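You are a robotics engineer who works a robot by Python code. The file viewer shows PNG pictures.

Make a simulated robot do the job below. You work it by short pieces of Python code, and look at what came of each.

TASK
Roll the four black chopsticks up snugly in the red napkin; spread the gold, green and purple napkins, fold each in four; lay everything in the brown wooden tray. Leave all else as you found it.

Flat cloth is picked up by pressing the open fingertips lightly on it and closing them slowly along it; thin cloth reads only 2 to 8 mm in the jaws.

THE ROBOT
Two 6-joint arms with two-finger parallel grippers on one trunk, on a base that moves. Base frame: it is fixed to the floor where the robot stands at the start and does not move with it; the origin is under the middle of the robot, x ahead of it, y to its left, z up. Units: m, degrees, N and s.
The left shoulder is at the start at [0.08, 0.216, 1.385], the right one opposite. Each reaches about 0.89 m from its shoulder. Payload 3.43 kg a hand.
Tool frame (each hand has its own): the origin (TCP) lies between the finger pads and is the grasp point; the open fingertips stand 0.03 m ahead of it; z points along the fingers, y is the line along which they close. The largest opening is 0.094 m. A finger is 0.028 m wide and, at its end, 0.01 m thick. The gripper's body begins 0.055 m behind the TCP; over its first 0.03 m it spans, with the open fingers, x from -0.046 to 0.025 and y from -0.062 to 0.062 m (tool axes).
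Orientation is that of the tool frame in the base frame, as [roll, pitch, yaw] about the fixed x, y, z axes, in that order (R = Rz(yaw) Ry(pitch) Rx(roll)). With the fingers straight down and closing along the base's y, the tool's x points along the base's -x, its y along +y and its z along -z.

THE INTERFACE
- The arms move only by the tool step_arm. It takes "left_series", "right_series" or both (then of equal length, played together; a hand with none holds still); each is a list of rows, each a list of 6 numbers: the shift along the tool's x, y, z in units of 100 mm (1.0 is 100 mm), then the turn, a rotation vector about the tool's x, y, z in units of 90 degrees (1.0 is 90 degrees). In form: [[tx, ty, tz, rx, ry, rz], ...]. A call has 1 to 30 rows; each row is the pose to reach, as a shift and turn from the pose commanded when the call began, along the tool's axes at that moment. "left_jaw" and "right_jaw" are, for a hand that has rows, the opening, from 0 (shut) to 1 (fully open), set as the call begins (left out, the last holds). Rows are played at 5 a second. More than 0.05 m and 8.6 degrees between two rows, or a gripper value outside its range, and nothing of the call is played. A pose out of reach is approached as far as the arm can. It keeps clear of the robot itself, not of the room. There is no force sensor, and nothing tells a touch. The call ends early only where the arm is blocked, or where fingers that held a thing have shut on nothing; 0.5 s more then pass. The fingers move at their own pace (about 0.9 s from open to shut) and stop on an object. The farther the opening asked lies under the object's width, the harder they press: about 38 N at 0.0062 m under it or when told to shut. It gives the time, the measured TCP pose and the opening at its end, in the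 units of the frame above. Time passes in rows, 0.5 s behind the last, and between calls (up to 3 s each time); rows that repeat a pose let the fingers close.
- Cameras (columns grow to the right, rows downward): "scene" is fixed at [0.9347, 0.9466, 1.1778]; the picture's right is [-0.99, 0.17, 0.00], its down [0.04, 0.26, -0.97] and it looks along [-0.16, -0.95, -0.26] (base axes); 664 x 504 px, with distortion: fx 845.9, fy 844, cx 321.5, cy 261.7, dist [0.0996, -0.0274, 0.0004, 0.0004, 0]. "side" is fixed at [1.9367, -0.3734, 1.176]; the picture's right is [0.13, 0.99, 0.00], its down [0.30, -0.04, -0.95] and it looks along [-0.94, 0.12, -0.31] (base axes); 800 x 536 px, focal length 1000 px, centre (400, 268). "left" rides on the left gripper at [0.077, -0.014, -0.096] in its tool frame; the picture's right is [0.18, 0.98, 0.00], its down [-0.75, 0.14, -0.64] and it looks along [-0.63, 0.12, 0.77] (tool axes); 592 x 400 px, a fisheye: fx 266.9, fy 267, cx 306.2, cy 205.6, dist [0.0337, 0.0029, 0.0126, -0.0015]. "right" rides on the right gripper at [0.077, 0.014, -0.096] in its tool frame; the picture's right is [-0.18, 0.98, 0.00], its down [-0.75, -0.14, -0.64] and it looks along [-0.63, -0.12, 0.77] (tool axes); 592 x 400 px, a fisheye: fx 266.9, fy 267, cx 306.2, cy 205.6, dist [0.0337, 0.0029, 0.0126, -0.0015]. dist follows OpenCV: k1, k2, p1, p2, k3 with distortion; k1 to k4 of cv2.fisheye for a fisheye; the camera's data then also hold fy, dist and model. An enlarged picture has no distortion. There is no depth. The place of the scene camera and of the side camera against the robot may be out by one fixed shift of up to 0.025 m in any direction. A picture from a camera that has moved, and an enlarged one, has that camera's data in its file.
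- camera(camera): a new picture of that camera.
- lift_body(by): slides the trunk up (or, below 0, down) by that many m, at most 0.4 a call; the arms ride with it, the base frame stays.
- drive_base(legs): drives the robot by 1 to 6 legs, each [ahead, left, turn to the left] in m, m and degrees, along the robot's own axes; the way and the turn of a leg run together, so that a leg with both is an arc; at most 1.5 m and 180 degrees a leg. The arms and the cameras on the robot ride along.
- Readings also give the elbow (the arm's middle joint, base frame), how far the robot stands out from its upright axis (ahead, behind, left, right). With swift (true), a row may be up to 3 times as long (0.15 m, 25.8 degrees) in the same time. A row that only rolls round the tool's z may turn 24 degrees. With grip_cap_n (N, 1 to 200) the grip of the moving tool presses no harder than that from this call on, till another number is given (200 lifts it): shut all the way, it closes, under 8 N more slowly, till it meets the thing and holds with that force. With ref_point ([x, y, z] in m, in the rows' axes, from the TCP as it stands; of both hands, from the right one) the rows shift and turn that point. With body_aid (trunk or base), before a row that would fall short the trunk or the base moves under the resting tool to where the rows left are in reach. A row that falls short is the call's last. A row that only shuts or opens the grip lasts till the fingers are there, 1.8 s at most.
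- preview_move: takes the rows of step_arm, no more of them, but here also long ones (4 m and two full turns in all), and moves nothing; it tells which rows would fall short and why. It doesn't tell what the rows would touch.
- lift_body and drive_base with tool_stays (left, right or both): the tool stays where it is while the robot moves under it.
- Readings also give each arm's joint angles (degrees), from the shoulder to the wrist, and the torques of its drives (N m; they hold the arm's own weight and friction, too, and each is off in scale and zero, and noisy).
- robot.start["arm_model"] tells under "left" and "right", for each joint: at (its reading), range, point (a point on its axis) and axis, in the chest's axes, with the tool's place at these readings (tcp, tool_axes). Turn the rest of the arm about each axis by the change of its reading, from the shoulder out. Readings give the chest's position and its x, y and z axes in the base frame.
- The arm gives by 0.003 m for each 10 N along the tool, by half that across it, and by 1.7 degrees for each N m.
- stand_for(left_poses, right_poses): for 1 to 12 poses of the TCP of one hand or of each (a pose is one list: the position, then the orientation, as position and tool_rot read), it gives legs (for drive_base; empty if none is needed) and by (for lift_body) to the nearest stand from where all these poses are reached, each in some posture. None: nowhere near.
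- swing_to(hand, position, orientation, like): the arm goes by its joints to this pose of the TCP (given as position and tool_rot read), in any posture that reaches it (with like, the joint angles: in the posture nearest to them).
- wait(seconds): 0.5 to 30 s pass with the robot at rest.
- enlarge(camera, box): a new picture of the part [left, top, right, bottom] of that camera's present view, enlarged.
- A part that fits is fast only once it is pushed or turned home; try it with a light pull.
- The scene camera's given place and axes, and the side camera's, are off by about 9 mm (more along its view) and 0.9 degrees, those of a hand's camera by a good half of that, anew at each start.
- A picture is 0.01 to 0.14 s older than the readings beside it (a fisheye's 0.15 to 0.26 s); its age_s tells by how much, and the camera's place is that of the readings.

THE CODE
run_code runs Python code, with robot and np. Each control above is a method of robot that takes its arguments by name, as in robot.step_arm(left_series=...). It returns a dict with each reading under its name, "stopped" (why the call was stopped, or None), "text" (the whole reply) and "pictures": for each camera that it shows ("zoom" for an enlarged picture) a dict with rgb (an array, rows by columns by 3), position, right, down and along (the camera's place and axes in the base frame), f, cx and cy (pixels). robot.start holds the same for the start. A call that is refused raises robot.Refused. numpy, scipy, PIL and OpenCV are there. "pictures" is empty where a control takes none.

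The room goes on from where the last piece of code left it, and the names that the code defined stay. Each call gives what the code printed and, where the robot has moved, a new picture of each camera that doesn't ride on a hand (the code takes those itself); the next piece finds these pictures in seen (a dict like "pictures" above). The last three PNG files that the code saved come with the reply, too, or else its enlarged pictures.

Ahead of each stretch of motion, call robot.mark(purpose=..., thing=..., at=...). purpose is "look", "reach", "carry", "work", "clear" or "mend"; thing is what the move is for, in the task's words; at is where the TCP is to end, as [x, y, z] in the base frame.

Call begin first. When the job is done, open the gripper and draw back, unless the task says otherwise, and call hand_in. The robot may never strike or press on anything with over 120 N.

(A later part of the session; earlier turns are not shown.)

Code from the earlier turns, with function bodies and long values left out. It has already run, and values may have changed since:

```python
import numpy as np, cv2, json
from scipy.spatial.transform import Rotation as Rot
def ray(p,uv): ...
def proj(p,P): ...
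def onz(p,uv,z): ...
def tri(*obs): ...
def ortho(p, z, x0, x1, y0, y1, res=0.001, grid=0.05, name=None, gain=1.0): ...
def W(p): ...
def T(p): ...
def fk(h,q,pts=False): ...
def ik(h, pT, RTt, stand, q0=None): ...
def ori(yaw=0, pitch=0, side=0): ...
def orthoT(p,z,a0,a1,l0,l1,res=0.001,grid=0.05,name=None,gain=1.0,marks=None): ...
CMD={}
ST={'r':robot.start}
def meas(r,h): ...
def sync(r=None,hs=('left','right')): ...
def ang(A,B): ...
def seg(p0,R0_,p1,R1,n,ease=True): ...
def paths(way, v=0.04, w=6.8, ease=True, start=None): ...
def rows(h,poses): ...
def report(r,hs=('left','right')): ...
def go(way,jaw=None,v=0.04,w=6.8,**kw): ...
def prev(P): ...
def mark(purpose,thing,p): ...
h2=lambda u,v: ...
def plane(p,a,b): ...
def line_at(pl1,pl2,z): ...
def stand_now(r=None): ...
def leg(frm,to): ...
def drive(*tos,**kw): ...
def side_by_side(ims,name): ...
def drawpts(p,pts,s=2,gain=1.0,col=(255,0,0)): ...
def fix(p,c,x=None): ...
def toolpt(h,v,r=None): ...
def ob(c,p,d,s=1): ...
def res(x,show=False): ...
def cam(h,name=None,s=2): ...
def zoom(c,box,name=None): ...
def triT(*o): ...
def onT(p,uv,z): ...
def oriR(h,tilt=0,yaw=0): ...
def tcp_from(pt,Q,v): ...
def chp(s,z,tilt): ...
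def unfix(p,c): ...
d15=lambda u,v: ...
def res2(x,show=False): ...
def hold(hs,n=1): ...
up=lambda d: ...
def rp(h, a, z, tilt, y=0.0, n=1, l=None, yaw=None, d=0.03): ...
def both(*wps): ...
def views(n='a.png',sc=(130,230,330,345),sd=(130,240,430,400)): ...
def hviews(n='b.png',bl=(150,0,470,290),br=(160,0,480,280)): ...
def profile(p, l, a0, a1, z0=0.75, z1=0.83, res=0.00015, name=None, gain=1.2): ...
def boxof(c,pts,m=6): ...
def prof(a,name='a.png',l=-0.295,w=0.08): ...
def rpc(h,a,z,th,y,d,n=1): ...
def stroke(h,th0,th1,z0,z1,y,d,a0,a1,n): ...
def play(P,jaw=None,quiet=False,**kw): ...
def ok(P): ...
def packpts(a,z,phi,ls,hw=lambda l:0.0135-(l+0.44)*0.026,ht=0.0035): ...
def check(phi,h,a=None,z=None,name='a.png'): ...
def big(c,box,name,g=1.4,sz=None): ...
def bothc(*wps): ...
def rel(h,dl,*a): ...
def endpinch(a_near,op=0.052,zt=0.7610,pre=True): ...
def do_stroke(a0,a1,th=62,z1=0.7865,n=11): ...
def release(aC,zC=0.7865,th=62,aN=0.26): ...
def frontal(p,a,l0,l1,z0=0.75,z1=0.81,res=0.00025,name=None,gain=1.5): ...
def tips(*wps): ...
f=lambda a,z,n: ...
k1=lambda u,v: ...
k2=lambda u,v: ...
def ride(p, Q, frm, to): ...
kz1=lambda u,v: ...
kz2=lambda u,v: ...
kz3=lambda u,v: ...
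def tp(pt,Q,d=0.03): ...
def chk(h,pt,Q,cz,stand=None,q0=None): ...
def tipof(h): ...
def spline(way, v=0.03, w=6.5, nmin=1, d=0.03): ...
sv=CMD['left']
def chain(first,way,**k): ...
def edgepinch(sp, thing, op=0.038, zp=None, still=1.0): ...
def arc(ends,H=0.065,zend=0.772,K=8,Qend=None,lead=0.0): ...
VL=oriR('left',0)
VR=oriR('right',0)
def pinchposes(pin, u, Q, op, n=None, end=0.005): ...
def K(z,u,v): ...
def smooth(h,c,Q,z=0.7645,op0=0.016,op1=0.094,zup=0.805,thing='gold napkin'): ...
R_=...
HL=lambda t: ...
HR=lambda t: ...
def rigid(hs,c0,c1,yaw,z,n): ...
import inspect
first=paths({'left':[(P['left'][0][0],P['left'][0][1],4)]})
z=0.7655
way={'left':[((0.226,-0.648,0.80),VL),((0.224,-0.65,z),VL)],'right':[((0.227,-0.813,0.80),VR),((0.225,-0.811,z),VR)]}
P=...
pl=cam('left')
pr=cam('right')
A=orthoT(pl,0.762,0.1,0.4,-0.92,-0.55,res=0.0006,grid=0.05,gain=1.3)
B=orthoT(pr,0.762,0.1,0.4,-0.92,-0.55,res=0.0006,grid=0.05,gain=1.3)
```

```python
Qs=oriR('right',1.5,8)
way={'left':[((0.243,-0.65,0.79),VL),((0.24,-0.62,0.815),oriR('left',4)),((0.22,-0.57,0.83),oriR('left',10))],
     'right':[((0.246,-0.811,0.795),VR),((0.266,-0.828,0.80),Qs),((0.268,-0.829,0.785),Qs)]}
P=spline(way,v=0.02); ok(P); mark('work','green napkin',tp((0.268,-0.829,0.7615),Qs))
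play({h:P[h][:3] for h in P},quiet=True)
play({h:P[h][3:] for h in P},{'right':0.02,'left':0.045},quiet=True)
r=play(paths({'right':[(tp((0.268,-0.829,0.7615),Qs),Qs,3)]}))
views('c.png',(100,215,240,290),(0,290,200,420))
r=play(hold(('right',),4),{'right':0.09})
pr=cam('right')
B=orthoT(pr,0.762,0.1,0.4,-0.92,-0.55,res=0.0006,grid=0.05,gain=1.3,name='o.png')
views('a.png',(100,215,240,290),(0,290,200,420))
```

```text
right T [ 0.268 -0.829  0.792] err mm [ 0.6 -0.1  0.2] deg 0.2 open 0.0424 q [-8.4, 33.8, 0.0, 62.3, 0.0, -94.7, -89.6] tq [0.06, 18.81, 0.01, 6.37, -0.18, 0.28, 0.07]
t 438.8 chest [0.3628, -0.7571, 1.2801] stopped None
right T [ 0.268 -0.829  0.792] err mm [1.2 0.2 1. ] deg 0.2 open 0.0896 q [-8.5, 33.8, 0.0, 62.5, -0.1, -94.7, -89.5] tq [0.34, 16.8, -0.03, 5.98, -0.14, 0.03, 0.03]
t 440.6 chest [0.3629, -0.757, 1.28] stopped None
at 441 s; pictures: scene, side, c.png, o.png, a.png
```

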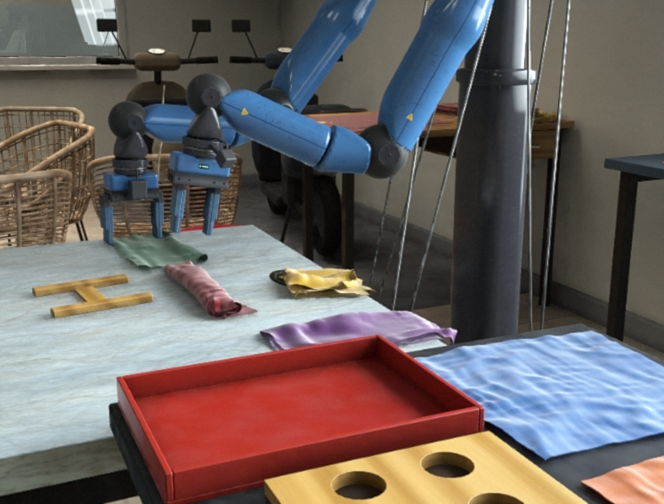

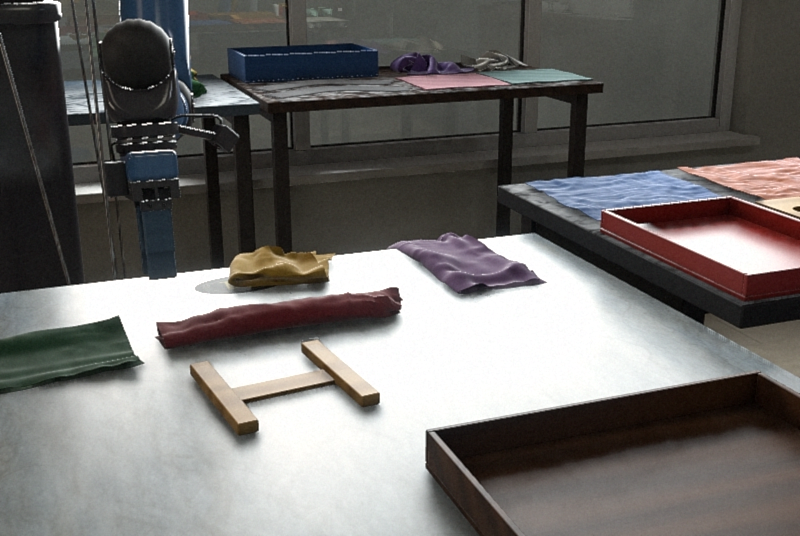

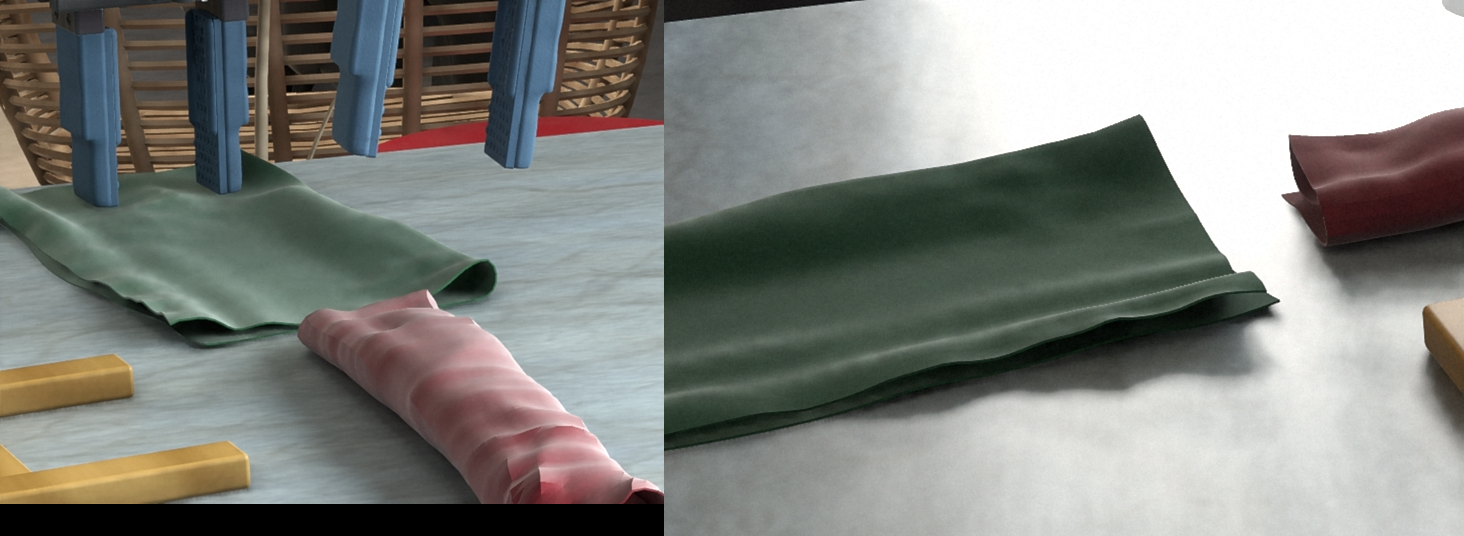

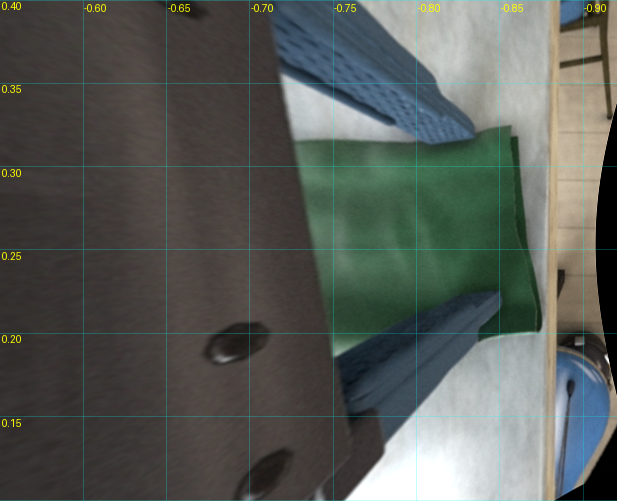

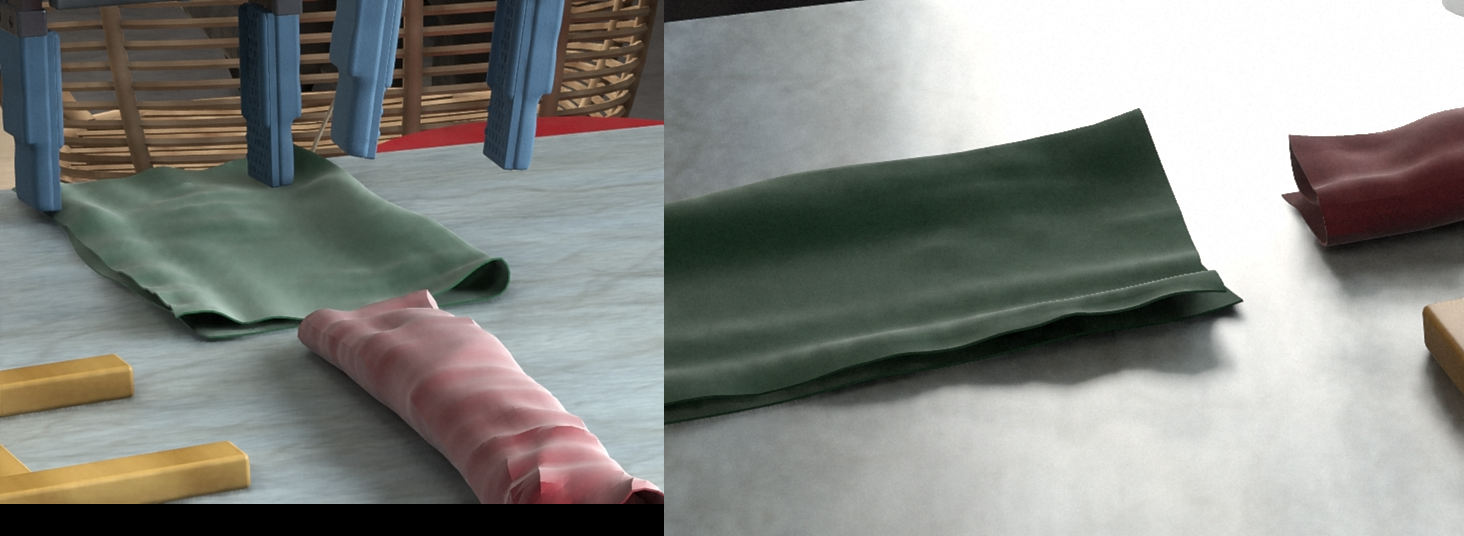

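```python
pl=cam('left')
orthoT(pl,0.763,0.1,0.4,-0.92,-0.55,res=0.0005,grid=0.05,gain=1.3,name='o.png')
z=zoom('scene',(90,215,240,290)); orthoT(z,0.763,0.1,0.4,-0.92,-0.55,res=0.0005,grid=0.05,gain=1.3,name='s.png')
```

```text
at 441 s; pictures: o.png, s.png
```

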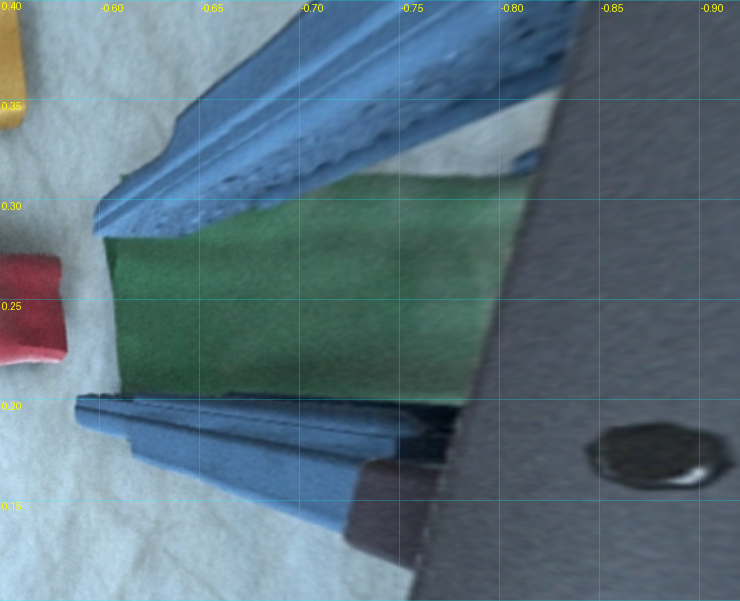

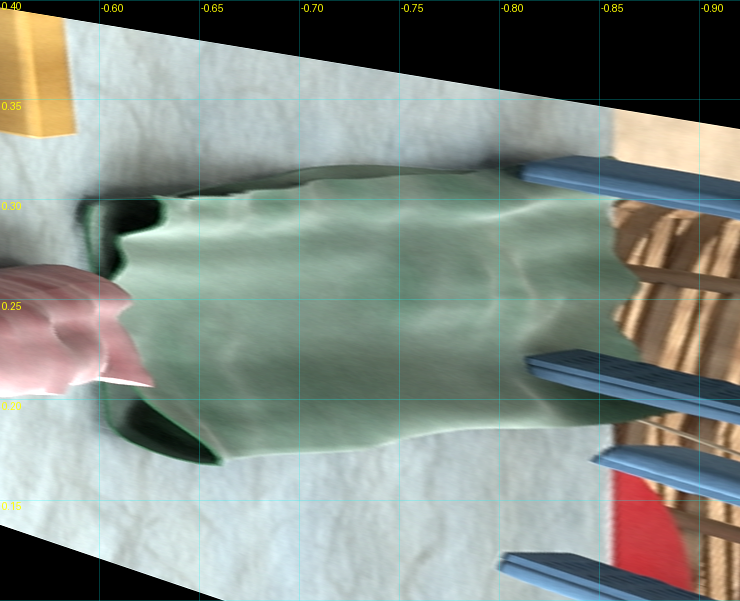

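```python
Qg=ori(4.5); zg=0.7595
way={'right':[((0.268,-0.825,0.795),Qs),((0.255,-0.75,0.80),ori(25)),((0.251,-0.736,0.785),Qg)],
     'left':[((0.21,-0.555,0.845),oriR('left',14)),((0.06,-0.46,0.88),oriR('left',40)),((0.02,-0.44,0.88),oriR('left',47))]}
P=spline(way,v=0.03,w=8); ok(P)
sv=dict(CMD); CMD['right']=P['right'][-1]
R_=rigid(('right',),(0.251,-0.736),(0.106,-0.69),85.5,zg,18)
first=paths({'right':[(R_['right'][0][0],R_['right'][0][1],3)]}); P2={'right':first['right']+R_['right']}
CMD.update(sv)
prev({'right':P['right']+P2['right']})
mark('reach','green napkin',P2['right'][2][0]); play(P,{'right':0.09},grip_cap_n=18,quiet=True)
ok(P2); mark('work','green napkin',P2['right'][-1][0]); r=play(P2)
pr=cam('right'); orthoT(pr,0.763,-0.08,0.3,-0.88,-0.5,res=0.0005,grid=0.05,gain=1.3,name='o.png')
views('a.png',(130,215,330,310),(0,250,250,400))
```

```text
Traceback (most recent call last):
  File "code158", line 4, in <module>
    P=spline(way,v=0.03,w=8); ok(P)
                              ~~^^^
  File "code37", line 20, in ok
    if 'every row is in reach' not in t: raise RuntimeError(t)
                                         ^^^^^^^^^^^^^^^^^^^^^
RuntimeError: left hand would fall short: row 17 (row 17: the arm would meet the robot's body; short by 0.005 m and 1.0 degrees; no clear posture reaches the last pose from here; it does with the base 0.0 m ahead and 0.1 to the left; it does with the tool turned by [-3.0, 15.0, 0.0] degrees about the base axes; with body_aid the robot looks for a place from which the rows are in reach)
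at 441 s; pictures: scene, side
```

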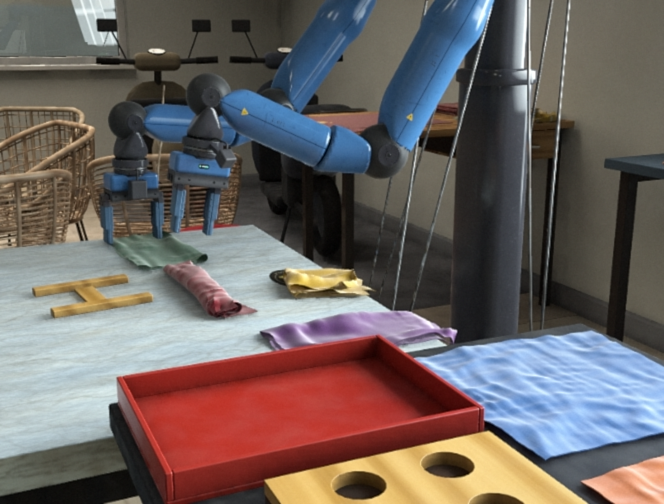

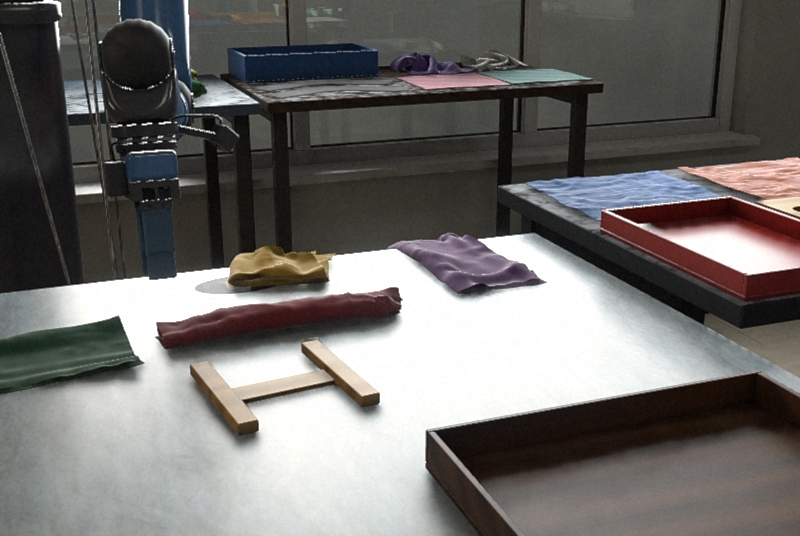

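```python
S0=stand_now()
def prevat(h,poses,to):
    L=[]
    for p,Q in poses:
        p2,Q2=ride(p,Q,S0,to); p2=p2+np.array([0,0,S0[3]-to[3]]); L.append((tp(p2,Q2),Q2))
    t=robot.preview_move(**{h+'_series':rows(h,L)})['text']
    return 'ok' if 'every row is in reach' in t else t[:230]
for sa in (-0.40,-0.43,-0.46):
  for dl in (0.0,0.03,0.05):
    l=-0.157; to=(sa,l-0.216-dl,0,1.28)
    poses=[((0.1,l,0.85),oriR('left',25)),((0.0,l,0.85),oriR('left',45)),((-0.03,l,0.80),oriR('left',60)),((-0.04,l,0.775),oriR('left',60)),((0,l,0.758),oriR('left',60)),((0.04,l,0.82),oriR('left',45)),((0.12,l,0.83),oriR('left',20)),((0.205,l,0.775),oriR('left',-5))]
    print(sa,dl,prevat('left',poses,to))
```

```text
-0.4 0.0 ok
-0.4 0.03 left hand would fall short: row 3, 4 (row 3: the arm would meet the robot's body; short by 0.029 m and 7.0 degrees; another posture of the arm reaches the last pose; with body_aid the robot looks for a place from which the rows ar
-0.4 0.05 left hand would fall short: row 3, 4, 5, 6 (row 3: the arm would meet the robot's body; short by 0.066 m and 15.0 degrees; another posture of the arm reaches the last pose; with body_aid the robot looks for a place from which the 
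-0.43 0.0 ok
-0.43 0.03 left hand would fall short: row 4 (row 4: the arm would meet the robot's body; short by 0.01 m and 0.0 degrees; another posture of the arm reaches the last pose; with body_aid the robot looks for a place from which the rows are in
-0.43 0.05 left hand would fall short: row 3, 4, 5 (row 3: the arm would meet the robot's body; short by 0.041 m and 10.0 degrees; another posture of the arm reaches the last pose; with body_aid the robot looks for a place from which the row
-0.46 0.0 ok
-0.46 0.03 ok
-0.46 0.05 left hand would fall short: row 3, 4 (row 3: the arm would meet the robot's body; short by 0.011 m and 2.0 degrees; another posture of the arm reaches the last pose; with body_aid the robot looks for a place from which the rows ar
at 441 s; pictures: scene, side
```

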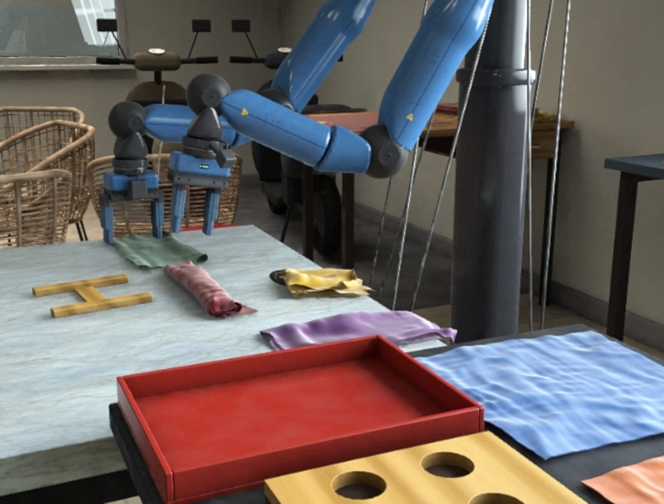

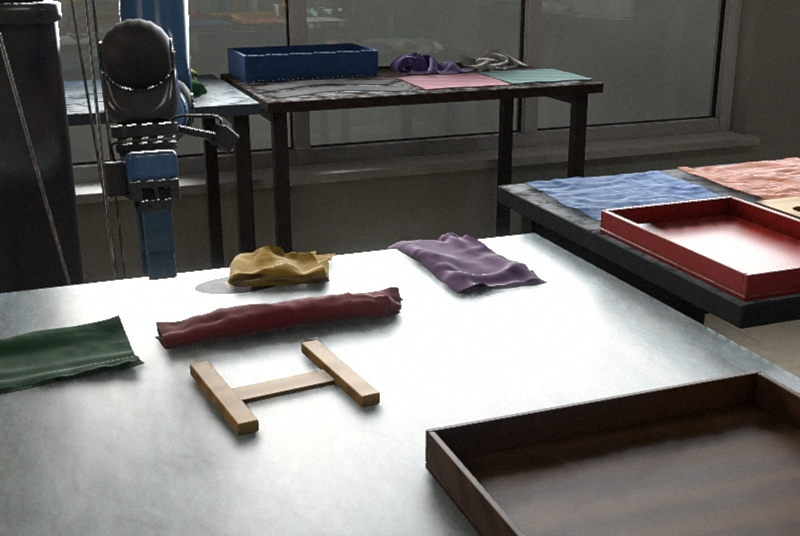

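```python
Qg=ori(4.5); zg=0.7595; c0=np.array([0.251,-0.736]); c1=np.array([0.105,-0.643])
rows_=[]; mind=9
for i in range(1,19):
    s=i/18; s=0.5*s+0.5*(3*s*s-2*s**3)
    c=np.array([c0[0]+(c1[0]-c0[0])*(1-(1-s)**1.6),c0[1]+(c1[1]-c0[1])*s**2.2]); y=4.5+77.5*s
    rows_.append((tp((*c,zg),ori(y)),ori(y)))
    Rz=Rot.from_euler('z',y,degrees=True).as_matrix()[:2,:2]
    for q in ((0.215,-0.58),(0.265,-0.578),(0.09,-0.473)):
        d=np.abs(Rz.T@(np.array(q)-c))-np.array([0.062,0.132]); mind=min(mind,max(d))
print('clearance',round(mind,3))
way={'right':[((0.268,-0.825,0.795),Qs),((0.255,-0.75,0.80),ori(25)),((0.251,-0.736,0.785),Qg)],
     'left':[((0.21,-0.56,0.845),oriR('left',14)),((0.12,-0.50,0.87),oriR('left',35)),((0.08,-0.484,0.87),oriR('left',45))]}
P=spline(way,v=0.03,w=8); ok(P)
P2={'right':seg(P['right'][-1][0],Qg,tp((*c0,zg),Qg),Qg,3,True)+[(tp((*c0,zg),Qg),Qg)]+rows_}
ok({'right':P['right']+P2['right']})
mark('reach','green napkin',P2['right'][2][0]); play(P,{'right':0.09},grip_cap_n=18,quiet=True)
ok(P2); mark('work','green napkin',P2['right'][-1][0]); r=play(P2)
pr=cam('right'); orthoT(pr,0.763,-0.08,0.3,-0.88,-0.5,res=0.0005,grid=0.05,gain=1.3,name='o.png')
views('a.png',(130,215,330,310),(0,250,250,400))
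```

```text
clearance 0.01
right T [ 0.105 -0.643  0.791] err mm [ 0.  -0.5  1.5] deg 0.1 open 0.0896 q [-34.6, 19.6, 0.0, 85.2, 0.0, -104.8, -47.3] tq [-0.5, 11.88, 0.1, 5.67, 0.2, 0.12, 0.11]
t 449.4 chest [0.3626, -0.7572, 1.28] stopped None
at 449 s; pictures: scene, side, o.png, a.png
```

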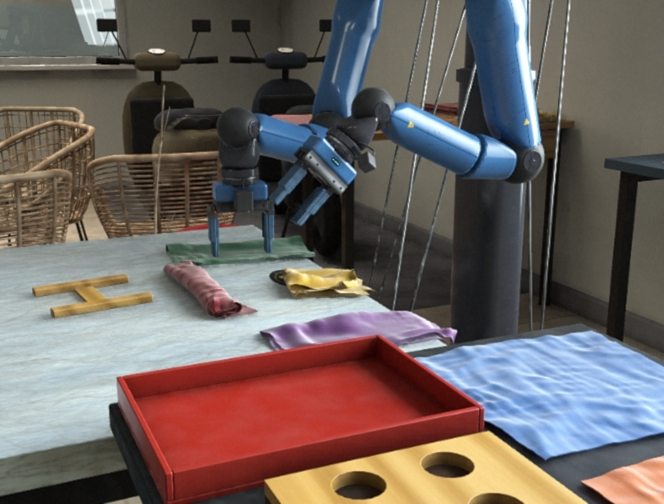

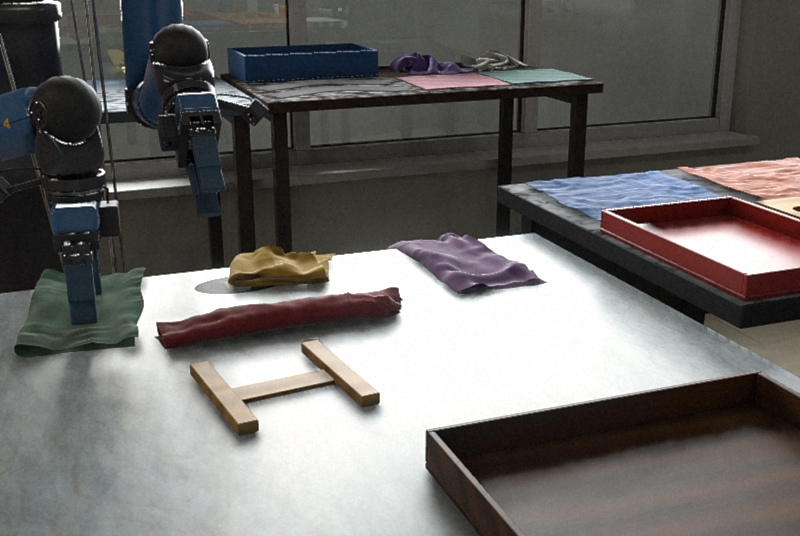

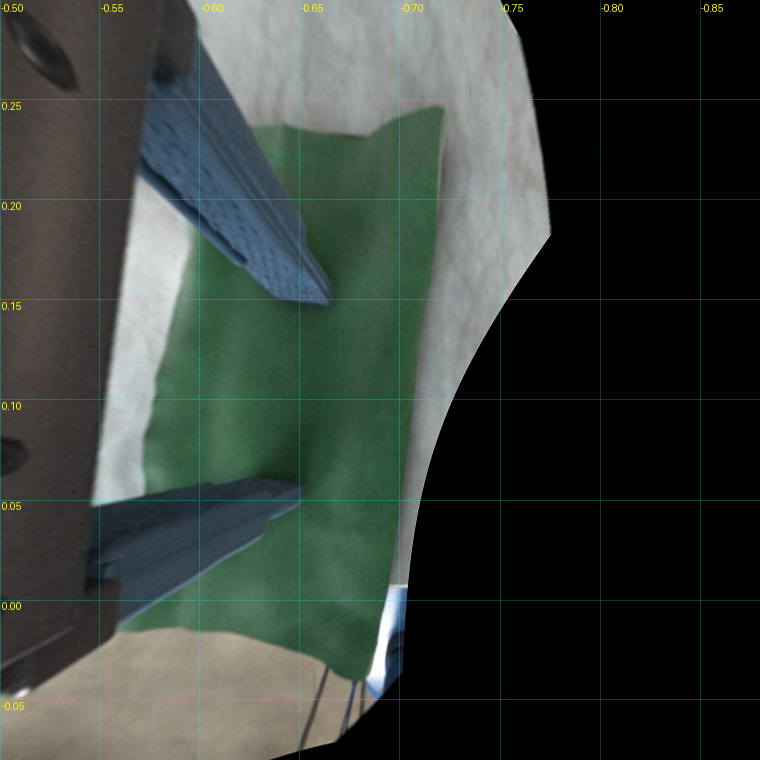

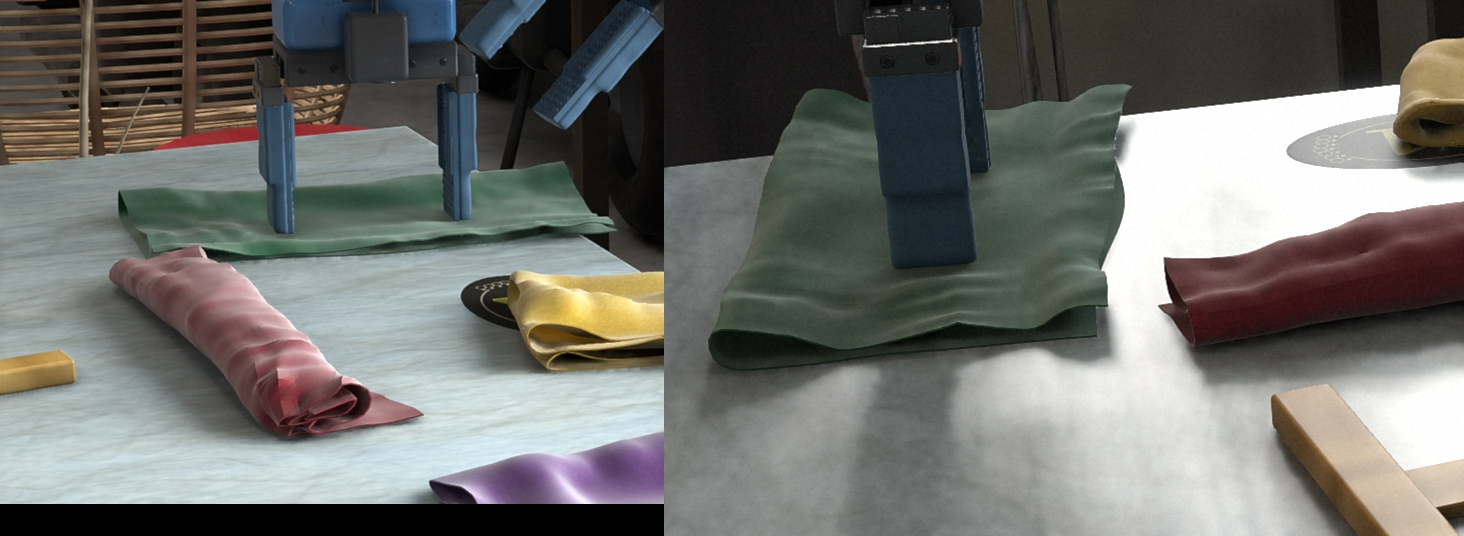

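```python
report(ST['r']); print(stand_now()); print(tipof('left'),tipof('right'))
z1=big('scene',(255,220,335,275),'a.png',g=1.3)
pl=cam('left','l.png',s=2)
z2=big('right',(330,40,580,260),'b.png',g=1.3)
```

```text
left T [ 0.058 -0.484  0.89 ] err mm [-0.5  0.  -1.1] deg 0.2 open 0.046 q [-0.8, -22.6, 0.0, 138.1, -0.4, -70.3, -89.3] tq [0.74, 2.43, 0.25, 7.43, 0.01, 0.85, -0.01]
right T [ 0.105 -0.643  0.791] err mm [ 0.  -0.5  1.5] deg 0.1 open 0.0896 q [-34.6, 19.6, 0.0, 85.2, 0.0, -104.8, -47.3] tq [-0.5, 11.88, 0.1, 5.67, 0.2, 0.12, 0.11]
t 449.4 chest [0.3626, -0.7572, 1.28] stopped None
(np.float64(-0.3617715196039978), np.float64(-0.6982699962073512), 0.1999999999999993, 1.28)
[ 0.08  -0.484  0.87 ] [ 0.105 -0.643  0.759]
at 449 s; pictures: a.png, l.png, b.png
```

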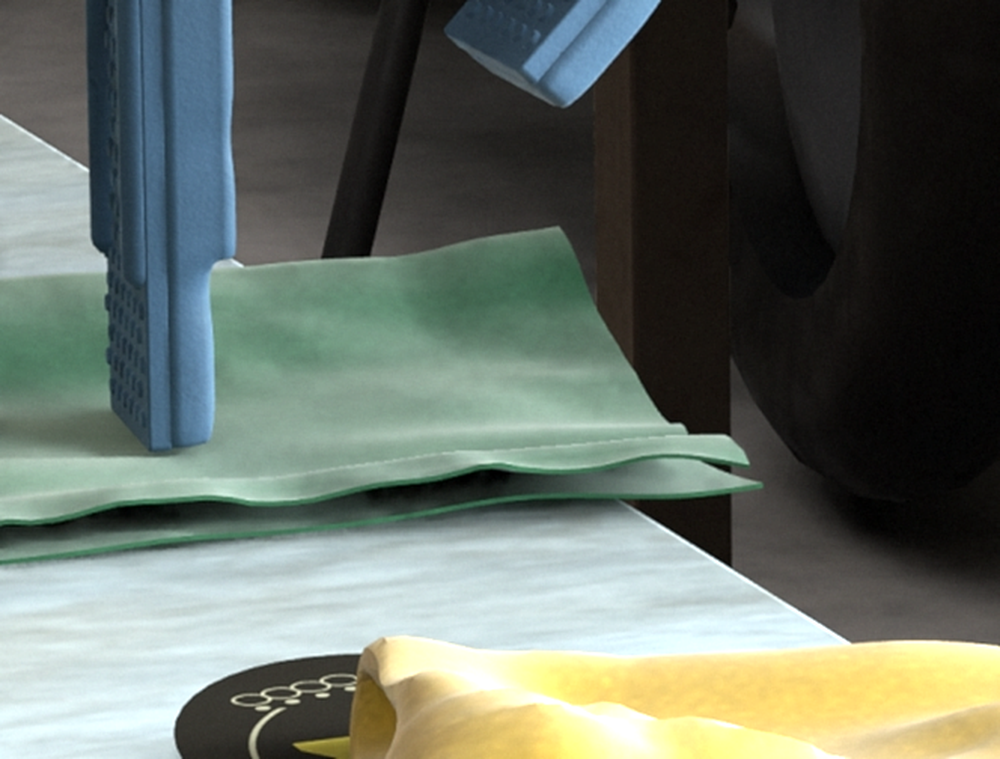

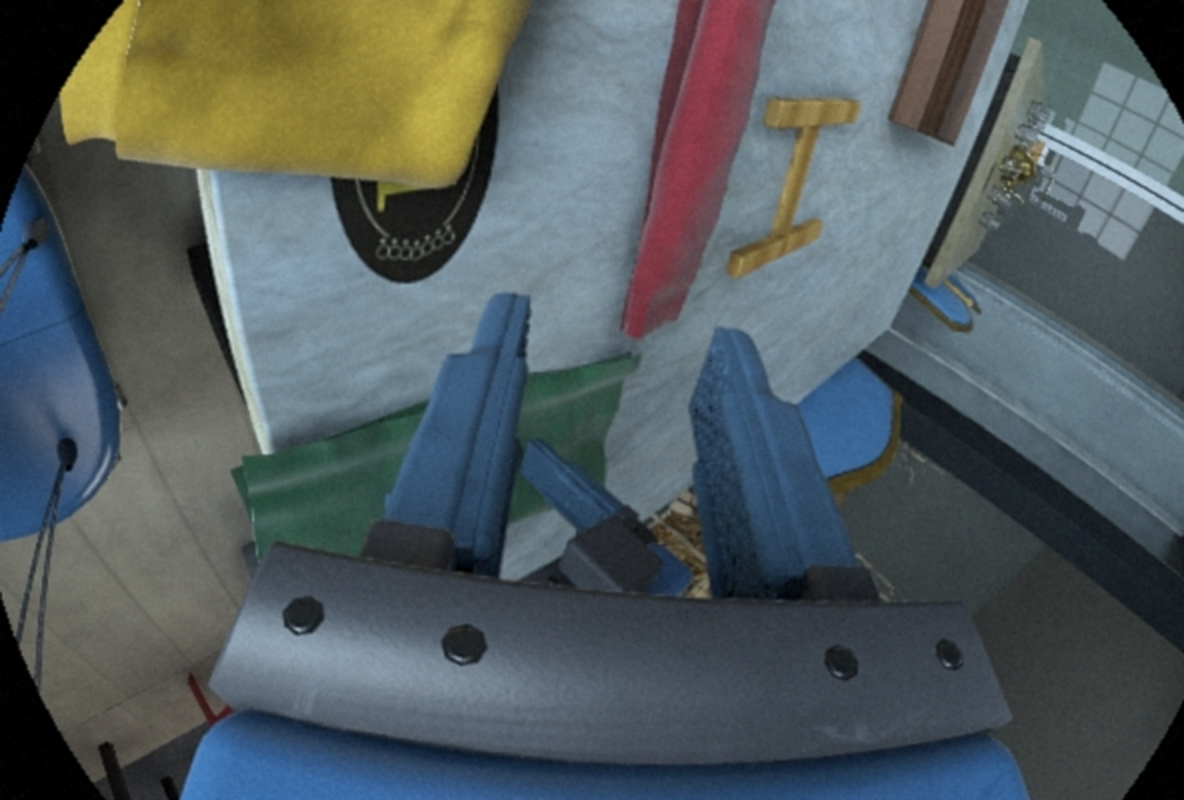

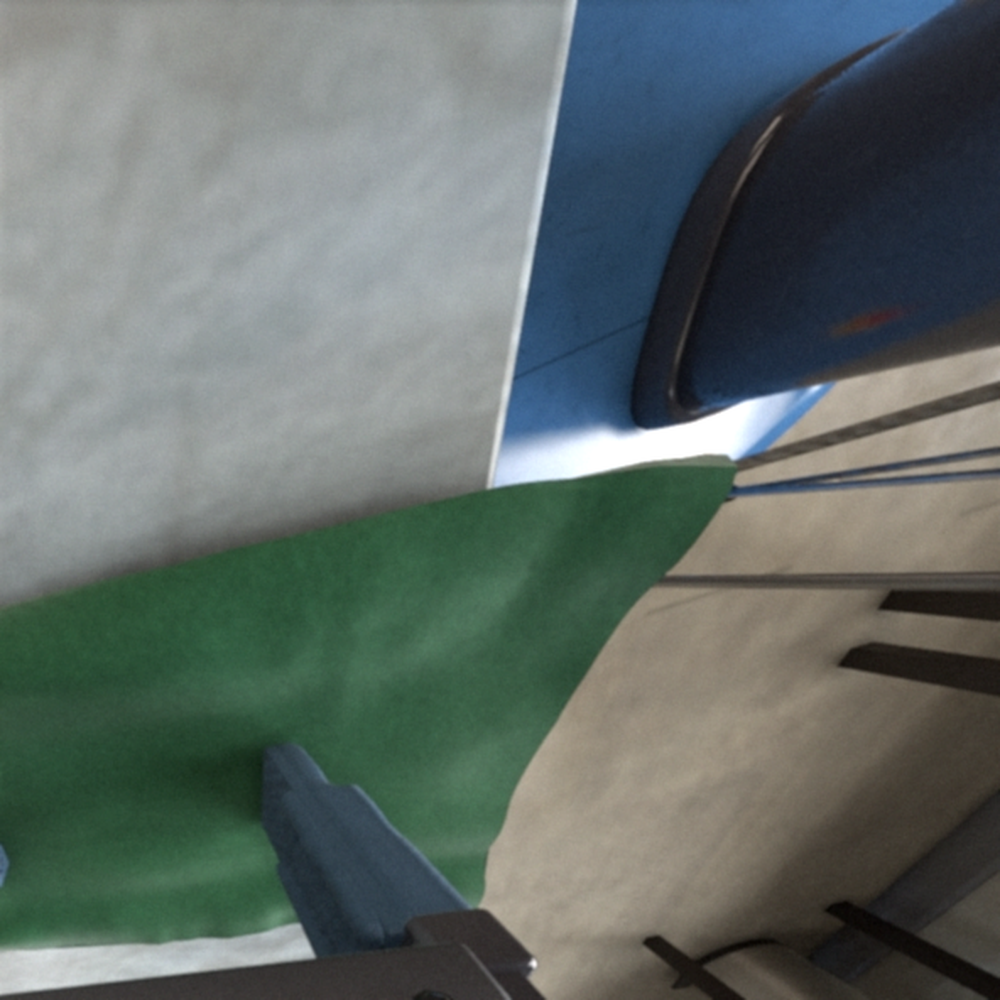

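```python
Q=CMD['right'][1]; t=tipof('right'); t2=t+np.array([-0.008,0.001,0])
mark('work','green napkin',tp(t2,Q))
play(paths({'right':[(tp(t2,Q),Q,2),(tp(t2,Q),Q,1)]}),quiet=True)
Qe=oriR('right',20,-8)
P=spline({'right':[((t2[0],t2[1],0.79),Q),((0.07,-0.638,0.835),Qe)]},v=0.03); ok(P)
mark('reach','green napkin',tp((0.0,-0.625,0.76),oriR('right',60,-8))); play(P,quiet=True)
play_r=drive((-0.42,-0.378,0),tool_stays='right'); report(play_r)
pr=cam('right'); pl=cam('left')
A=orthoT(pl,0.763,-0.08,0.3,-0.32,0.0,res=0.0005,grid=0.05,gain=1.3); B=orthoT(pr,0.763,-0.08,0.3,-0.80,-0.48,res=0.0005,grid=0.05,gain=1.3)
side_by_side([np.array(A),np.array(B)],'o.png')
```

```text
legs [[-0.058  0.32  -0.2  ]] stand [-0.418 -0.381 -0.2    1.28 ] stopped None
left T [ 0.002 -0.167  0.89 ] err mm [0. 0. 0.] deg 0.0 open 0.046 q [-0.8, -22.6, 0.0, 138.1, -0.4, -70.3, -89.3] tq [0.58, 2.59, 0.36, 7.44, -0.04, 0.91, 0.01]
right T [ 0.06  -0.639  0.862] err mm [0. 0. 0.] deg 0.0 open 0.0896 q [6.0, 1.0, 0.0, 120.8, -0.5, -101.7, -88.1] tq [0.32, 9.28, 0.06, 6.87, -0.09, 0.51, 0.03]
t 458.8 chest [0.2333, -0.4604, 1.28] stopped None
at 459 s; pictures: scene, side, o.png
```

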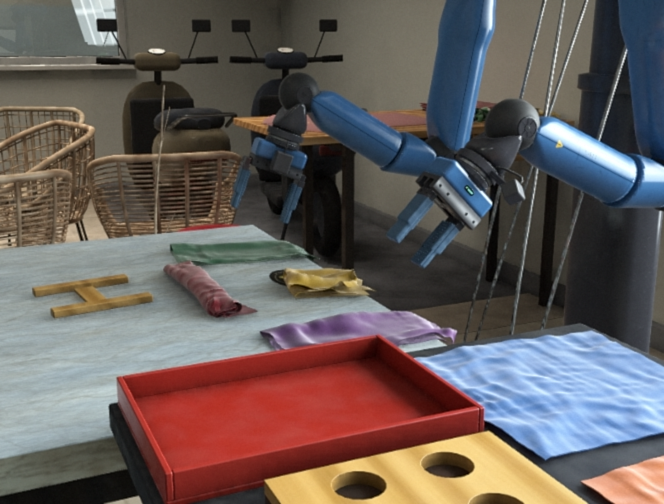

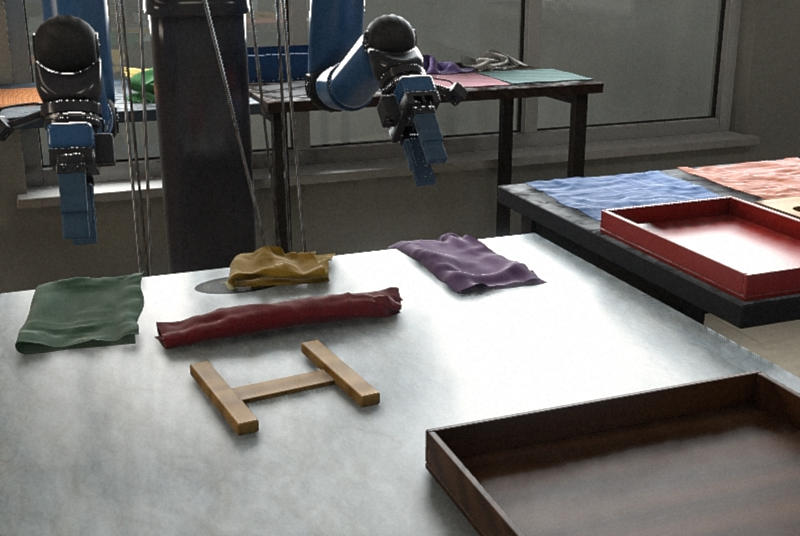

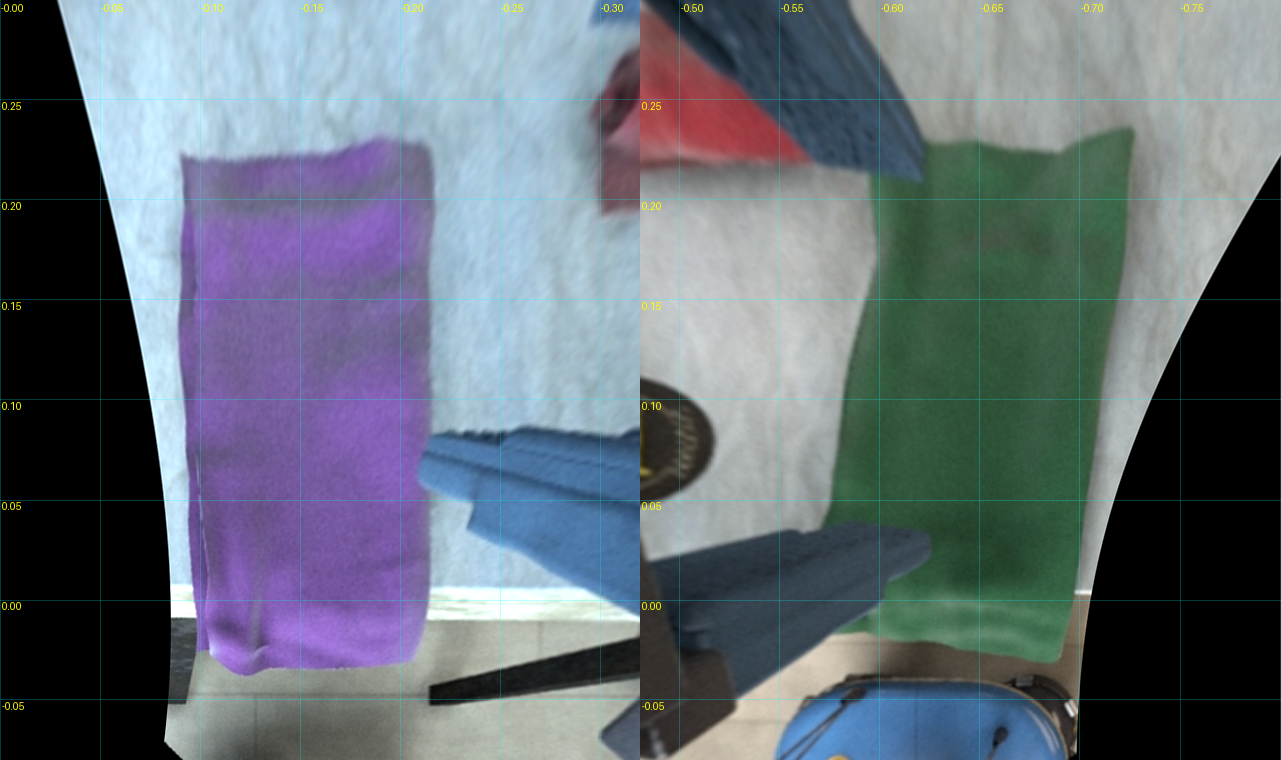

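```python
QP=oriR('left',60,0); QG=oriR('right',60,-8)
way={'left':[((-0.015,-0.16,0.835),oriR('left',53)),((-0.042,-0.153,0.795),QP),((-0.04,-0.153,0.772),QP)],
     'right':[((0.005,-0.63,0.828),oriR('right',45,-8)),((-0.036,-0.626,0.795),QG),((-0.038,-0.626,0.772),QG)]}
P=spline(way,v=0.025); ok(P); mark('reach','purple and green napkins',tp((0,-0.153,0.761),QP)); r=play(P,{'left':0.055,'right':0.055})
a=zoom('left',(140,20,480,300)); b=zoom('right',(130,20,470,300)); side_by_side([a['rgb'],b['rgb']],'b.png')
z1=big('scene',(250,200,480,370),'a.png',g=1.2)
```

```text
left T [-0.066 -0.153  0.787] err mm [ 0.  -0.1 -0. ] deg 0.3 open 0.0552 q [6.2, -40.6, 0.0, 120.8, 14.6, -21.2, -106.5] tq [0.62, -2.84, 0.37, 7.52, 0.08, 0.98, 0.01]
right T [-0.064 -0.622  0.787] err mm [-0.5  0.2 -0.2] deg 0.1 open 0.0616 q [1.1, -40.1, 0.0, 120.4, -16.9, -21.2, -70.7] tq [0.19, -3.17, 0.06, 7.59, -0.27, 1.21, 0.08]
t 461.6 chest [0.233, -0.4609, 1.28] stopped None
at 462 s; pictures: scene, side, b.png, a.png
```

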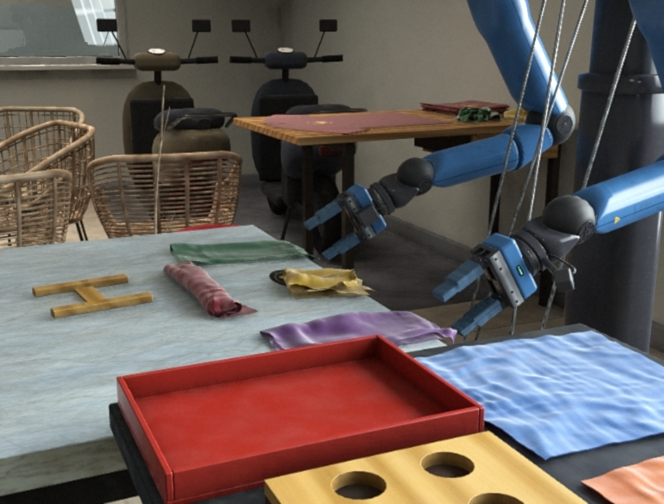

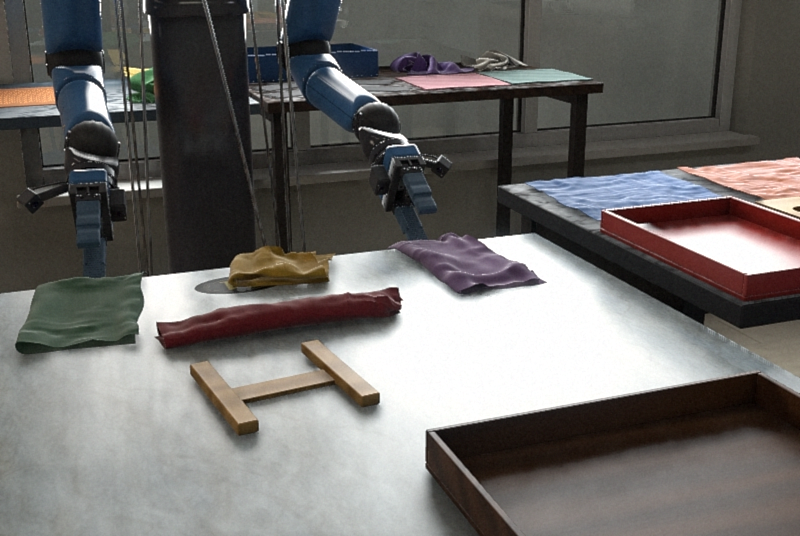

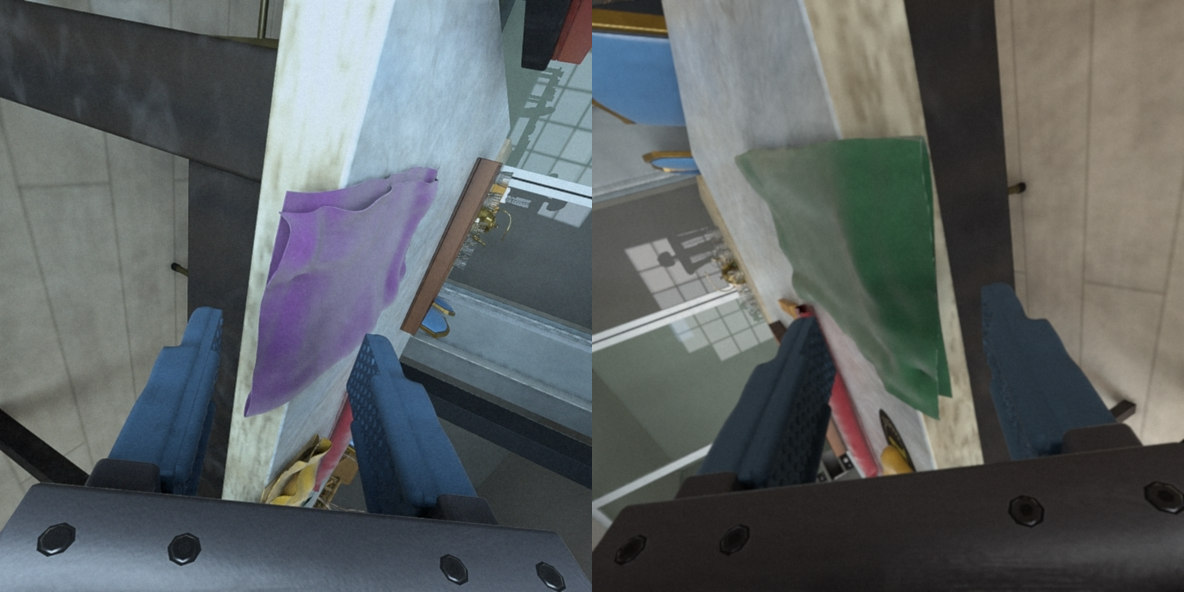

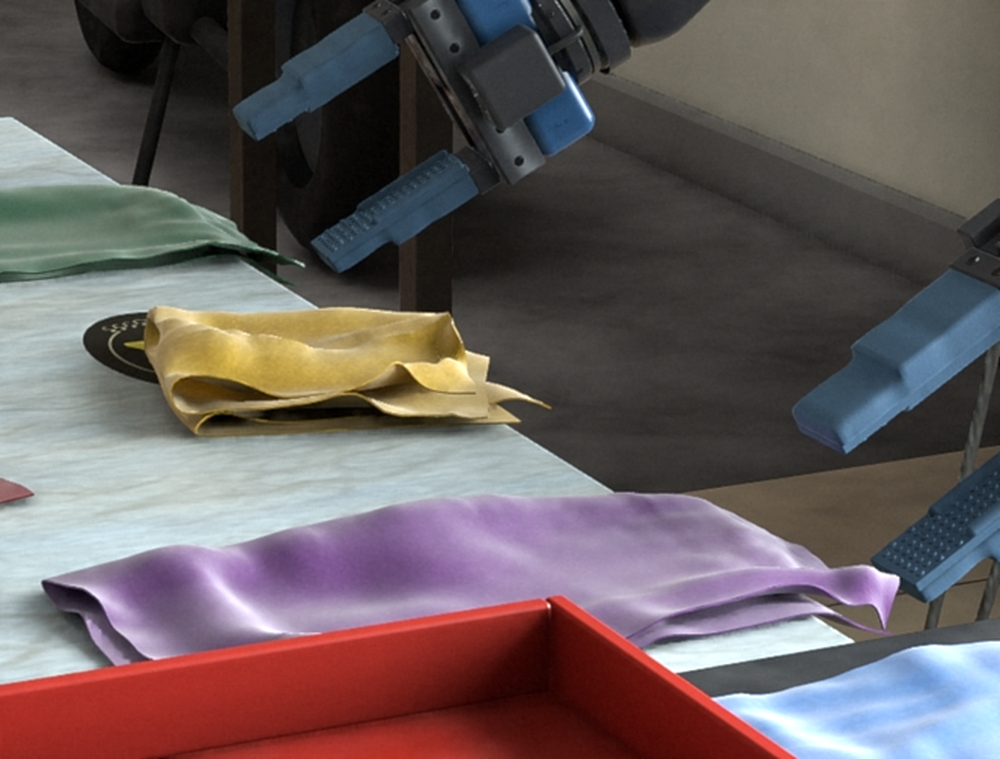

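```python
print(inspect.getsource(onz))
def rayT(p,uv):
    A=T(onz(p,uv,0.70)); C=T(np.array(p['position'])); return C,(A-C)
def on_l(p,uv,l):
    C,d=rayT(p,uv); return (C+d*(l-C[1])/d[1]).round(4)
def on_a(p,uv,a):
    C,d=rayT(p,uv); return (C+d*(a-C[0])/d[0]).round(4)
print(a['rgb'].shape,b['rgb'].shape)
k=a['rgb'].shape[1]/592
print('purple')
for uv,l in (((287,191),-0.097),((280,212),-0.10),((262,300),-0.145),((256,340),-0.17),((245,416),-0.21)):
    print(uv,on_l(a,(uv[0]*k,uv[1]*k),l),on_a(a,(uv[0]*k,uv[1]*k),-0.03))
print('edge',onT(a,(352*k,178*k),0.759),onT(a,(280*k,440*k),0.759))
print('green')
for uv,l in (((925,137),-0.69),((938,280),-0.63),((951,396),-0.567),((938,418),-0.565)):
    u=((uv[0]-592)*k,uv[1]*k); print(uv,on_l(b,u,l),on_a(b,u,-0.021))
print('edge',onT(b,((835-592)*k,130*k),0.759),onT(b,((925-592)*k,440*k),0.759))
```

```text
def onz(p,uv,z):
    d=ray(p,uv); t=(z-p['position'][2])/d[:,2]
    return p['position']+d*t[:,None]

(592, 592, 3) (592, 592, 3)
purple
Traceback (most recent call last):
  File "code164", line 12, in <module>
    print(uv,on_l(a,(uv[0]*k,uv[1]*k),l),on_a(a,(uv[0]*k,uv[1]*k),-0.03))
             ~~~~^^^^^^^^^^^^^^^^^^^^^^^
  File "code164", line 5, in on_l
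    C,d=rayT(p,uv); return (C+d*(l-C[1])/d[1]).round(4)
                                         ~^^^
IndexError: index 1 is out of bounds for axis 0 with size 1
at 462 s; pictures: none, as the robot has not moved
```

```python
def rayT(p,uv):
    A=np.ravel(T(onz(p,uv,0.70))); C=np.ravel(T(np.array(p['position']))); d=A-C
    dd=np.ravel(ray(p,uv))
    if dd[2]*d[2]<0: d=-d
    return C,d
print('purple')
for uv,l in (((287,191),-0.097),((280,212),-0.10),((262,300),-0.145),((256,340),-0.17),((245,416),-0.21)):
    print(uv,on_l(a,(uv[0]*k,uv[1]*k),l),on_a(a,(uv[0]*k,uv[1]*k),-0.03))
print('edge',onT(a,(352*k,178*k),0.759),onT(a,(280*k,440*k),0.759))
print('green')
for uv,l in (((925,137),-0.69),((938,280),-0.63),((951,396),-0.567),((938,418),-0.565)):
    u=((uv[0]-592)*k,uv[1]*k); print(uv,on_l(b,u,l),on_a(b,u,-0.021))
print('edge',onT(b,((835-592)*k,130*k),0.759),onT(b,((925-592)*k,440*k),0.759))
print(triT(K(z1,291,282),(b,(951-592,396))),triT(K(z1,304,265),(b,(938-592,418))),triT(K(z1,890,632),(a,(287,191))))
```

```text
purple
(287, 191) [-0.04  -0.097  0.758] [-0.03  -0.099  0.753]
(280, 212) [-0.055 -0.1    0.765] [-0.03  -0.106  0.752]
(262, 300) [-0.025 -0.145  0.747] [-0.03  -0.142  0.75 ]
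(256, 340) [-0.02  -0.17   0.744] [-0.03  -0.163  0.75 ]
(245, 416) [-0.033 -0.21   0.752] [-0.03  -0.214  0.75 ]
edge [[ 0.018 -0.095  0.759]] [[ 0.012 -0.266  0.759]]
green
(925, 137) [ 0.004 -0.69   0.719] [-0.021 -0.689  0.735]
(938, 280) [-0.006 -0.63   0.733] [-0.021 -0.635  0.741]
(951, 396) [-0.015 -0.567  0.745] [-0.021 -0.572  0.748]
(938, 418) [-0.024 -0.565  0.76 ] [-0.021 -0.563  0.759]
edge [[ 0.006 -0.701  0.759]] [[ 0.008 -0.526  0.759]]
(array([-0.02 , -0.57 ,  0.747]), [0.0006, 0.0006]) (array([-0.021, -0.561,  0.757]), [0.0016, 0.0016]) (array([-0.022, -0.1  ,  0.749]), [0.0003, 0.0003])
at 462 s; pictures: none, as the robot has not moved
```

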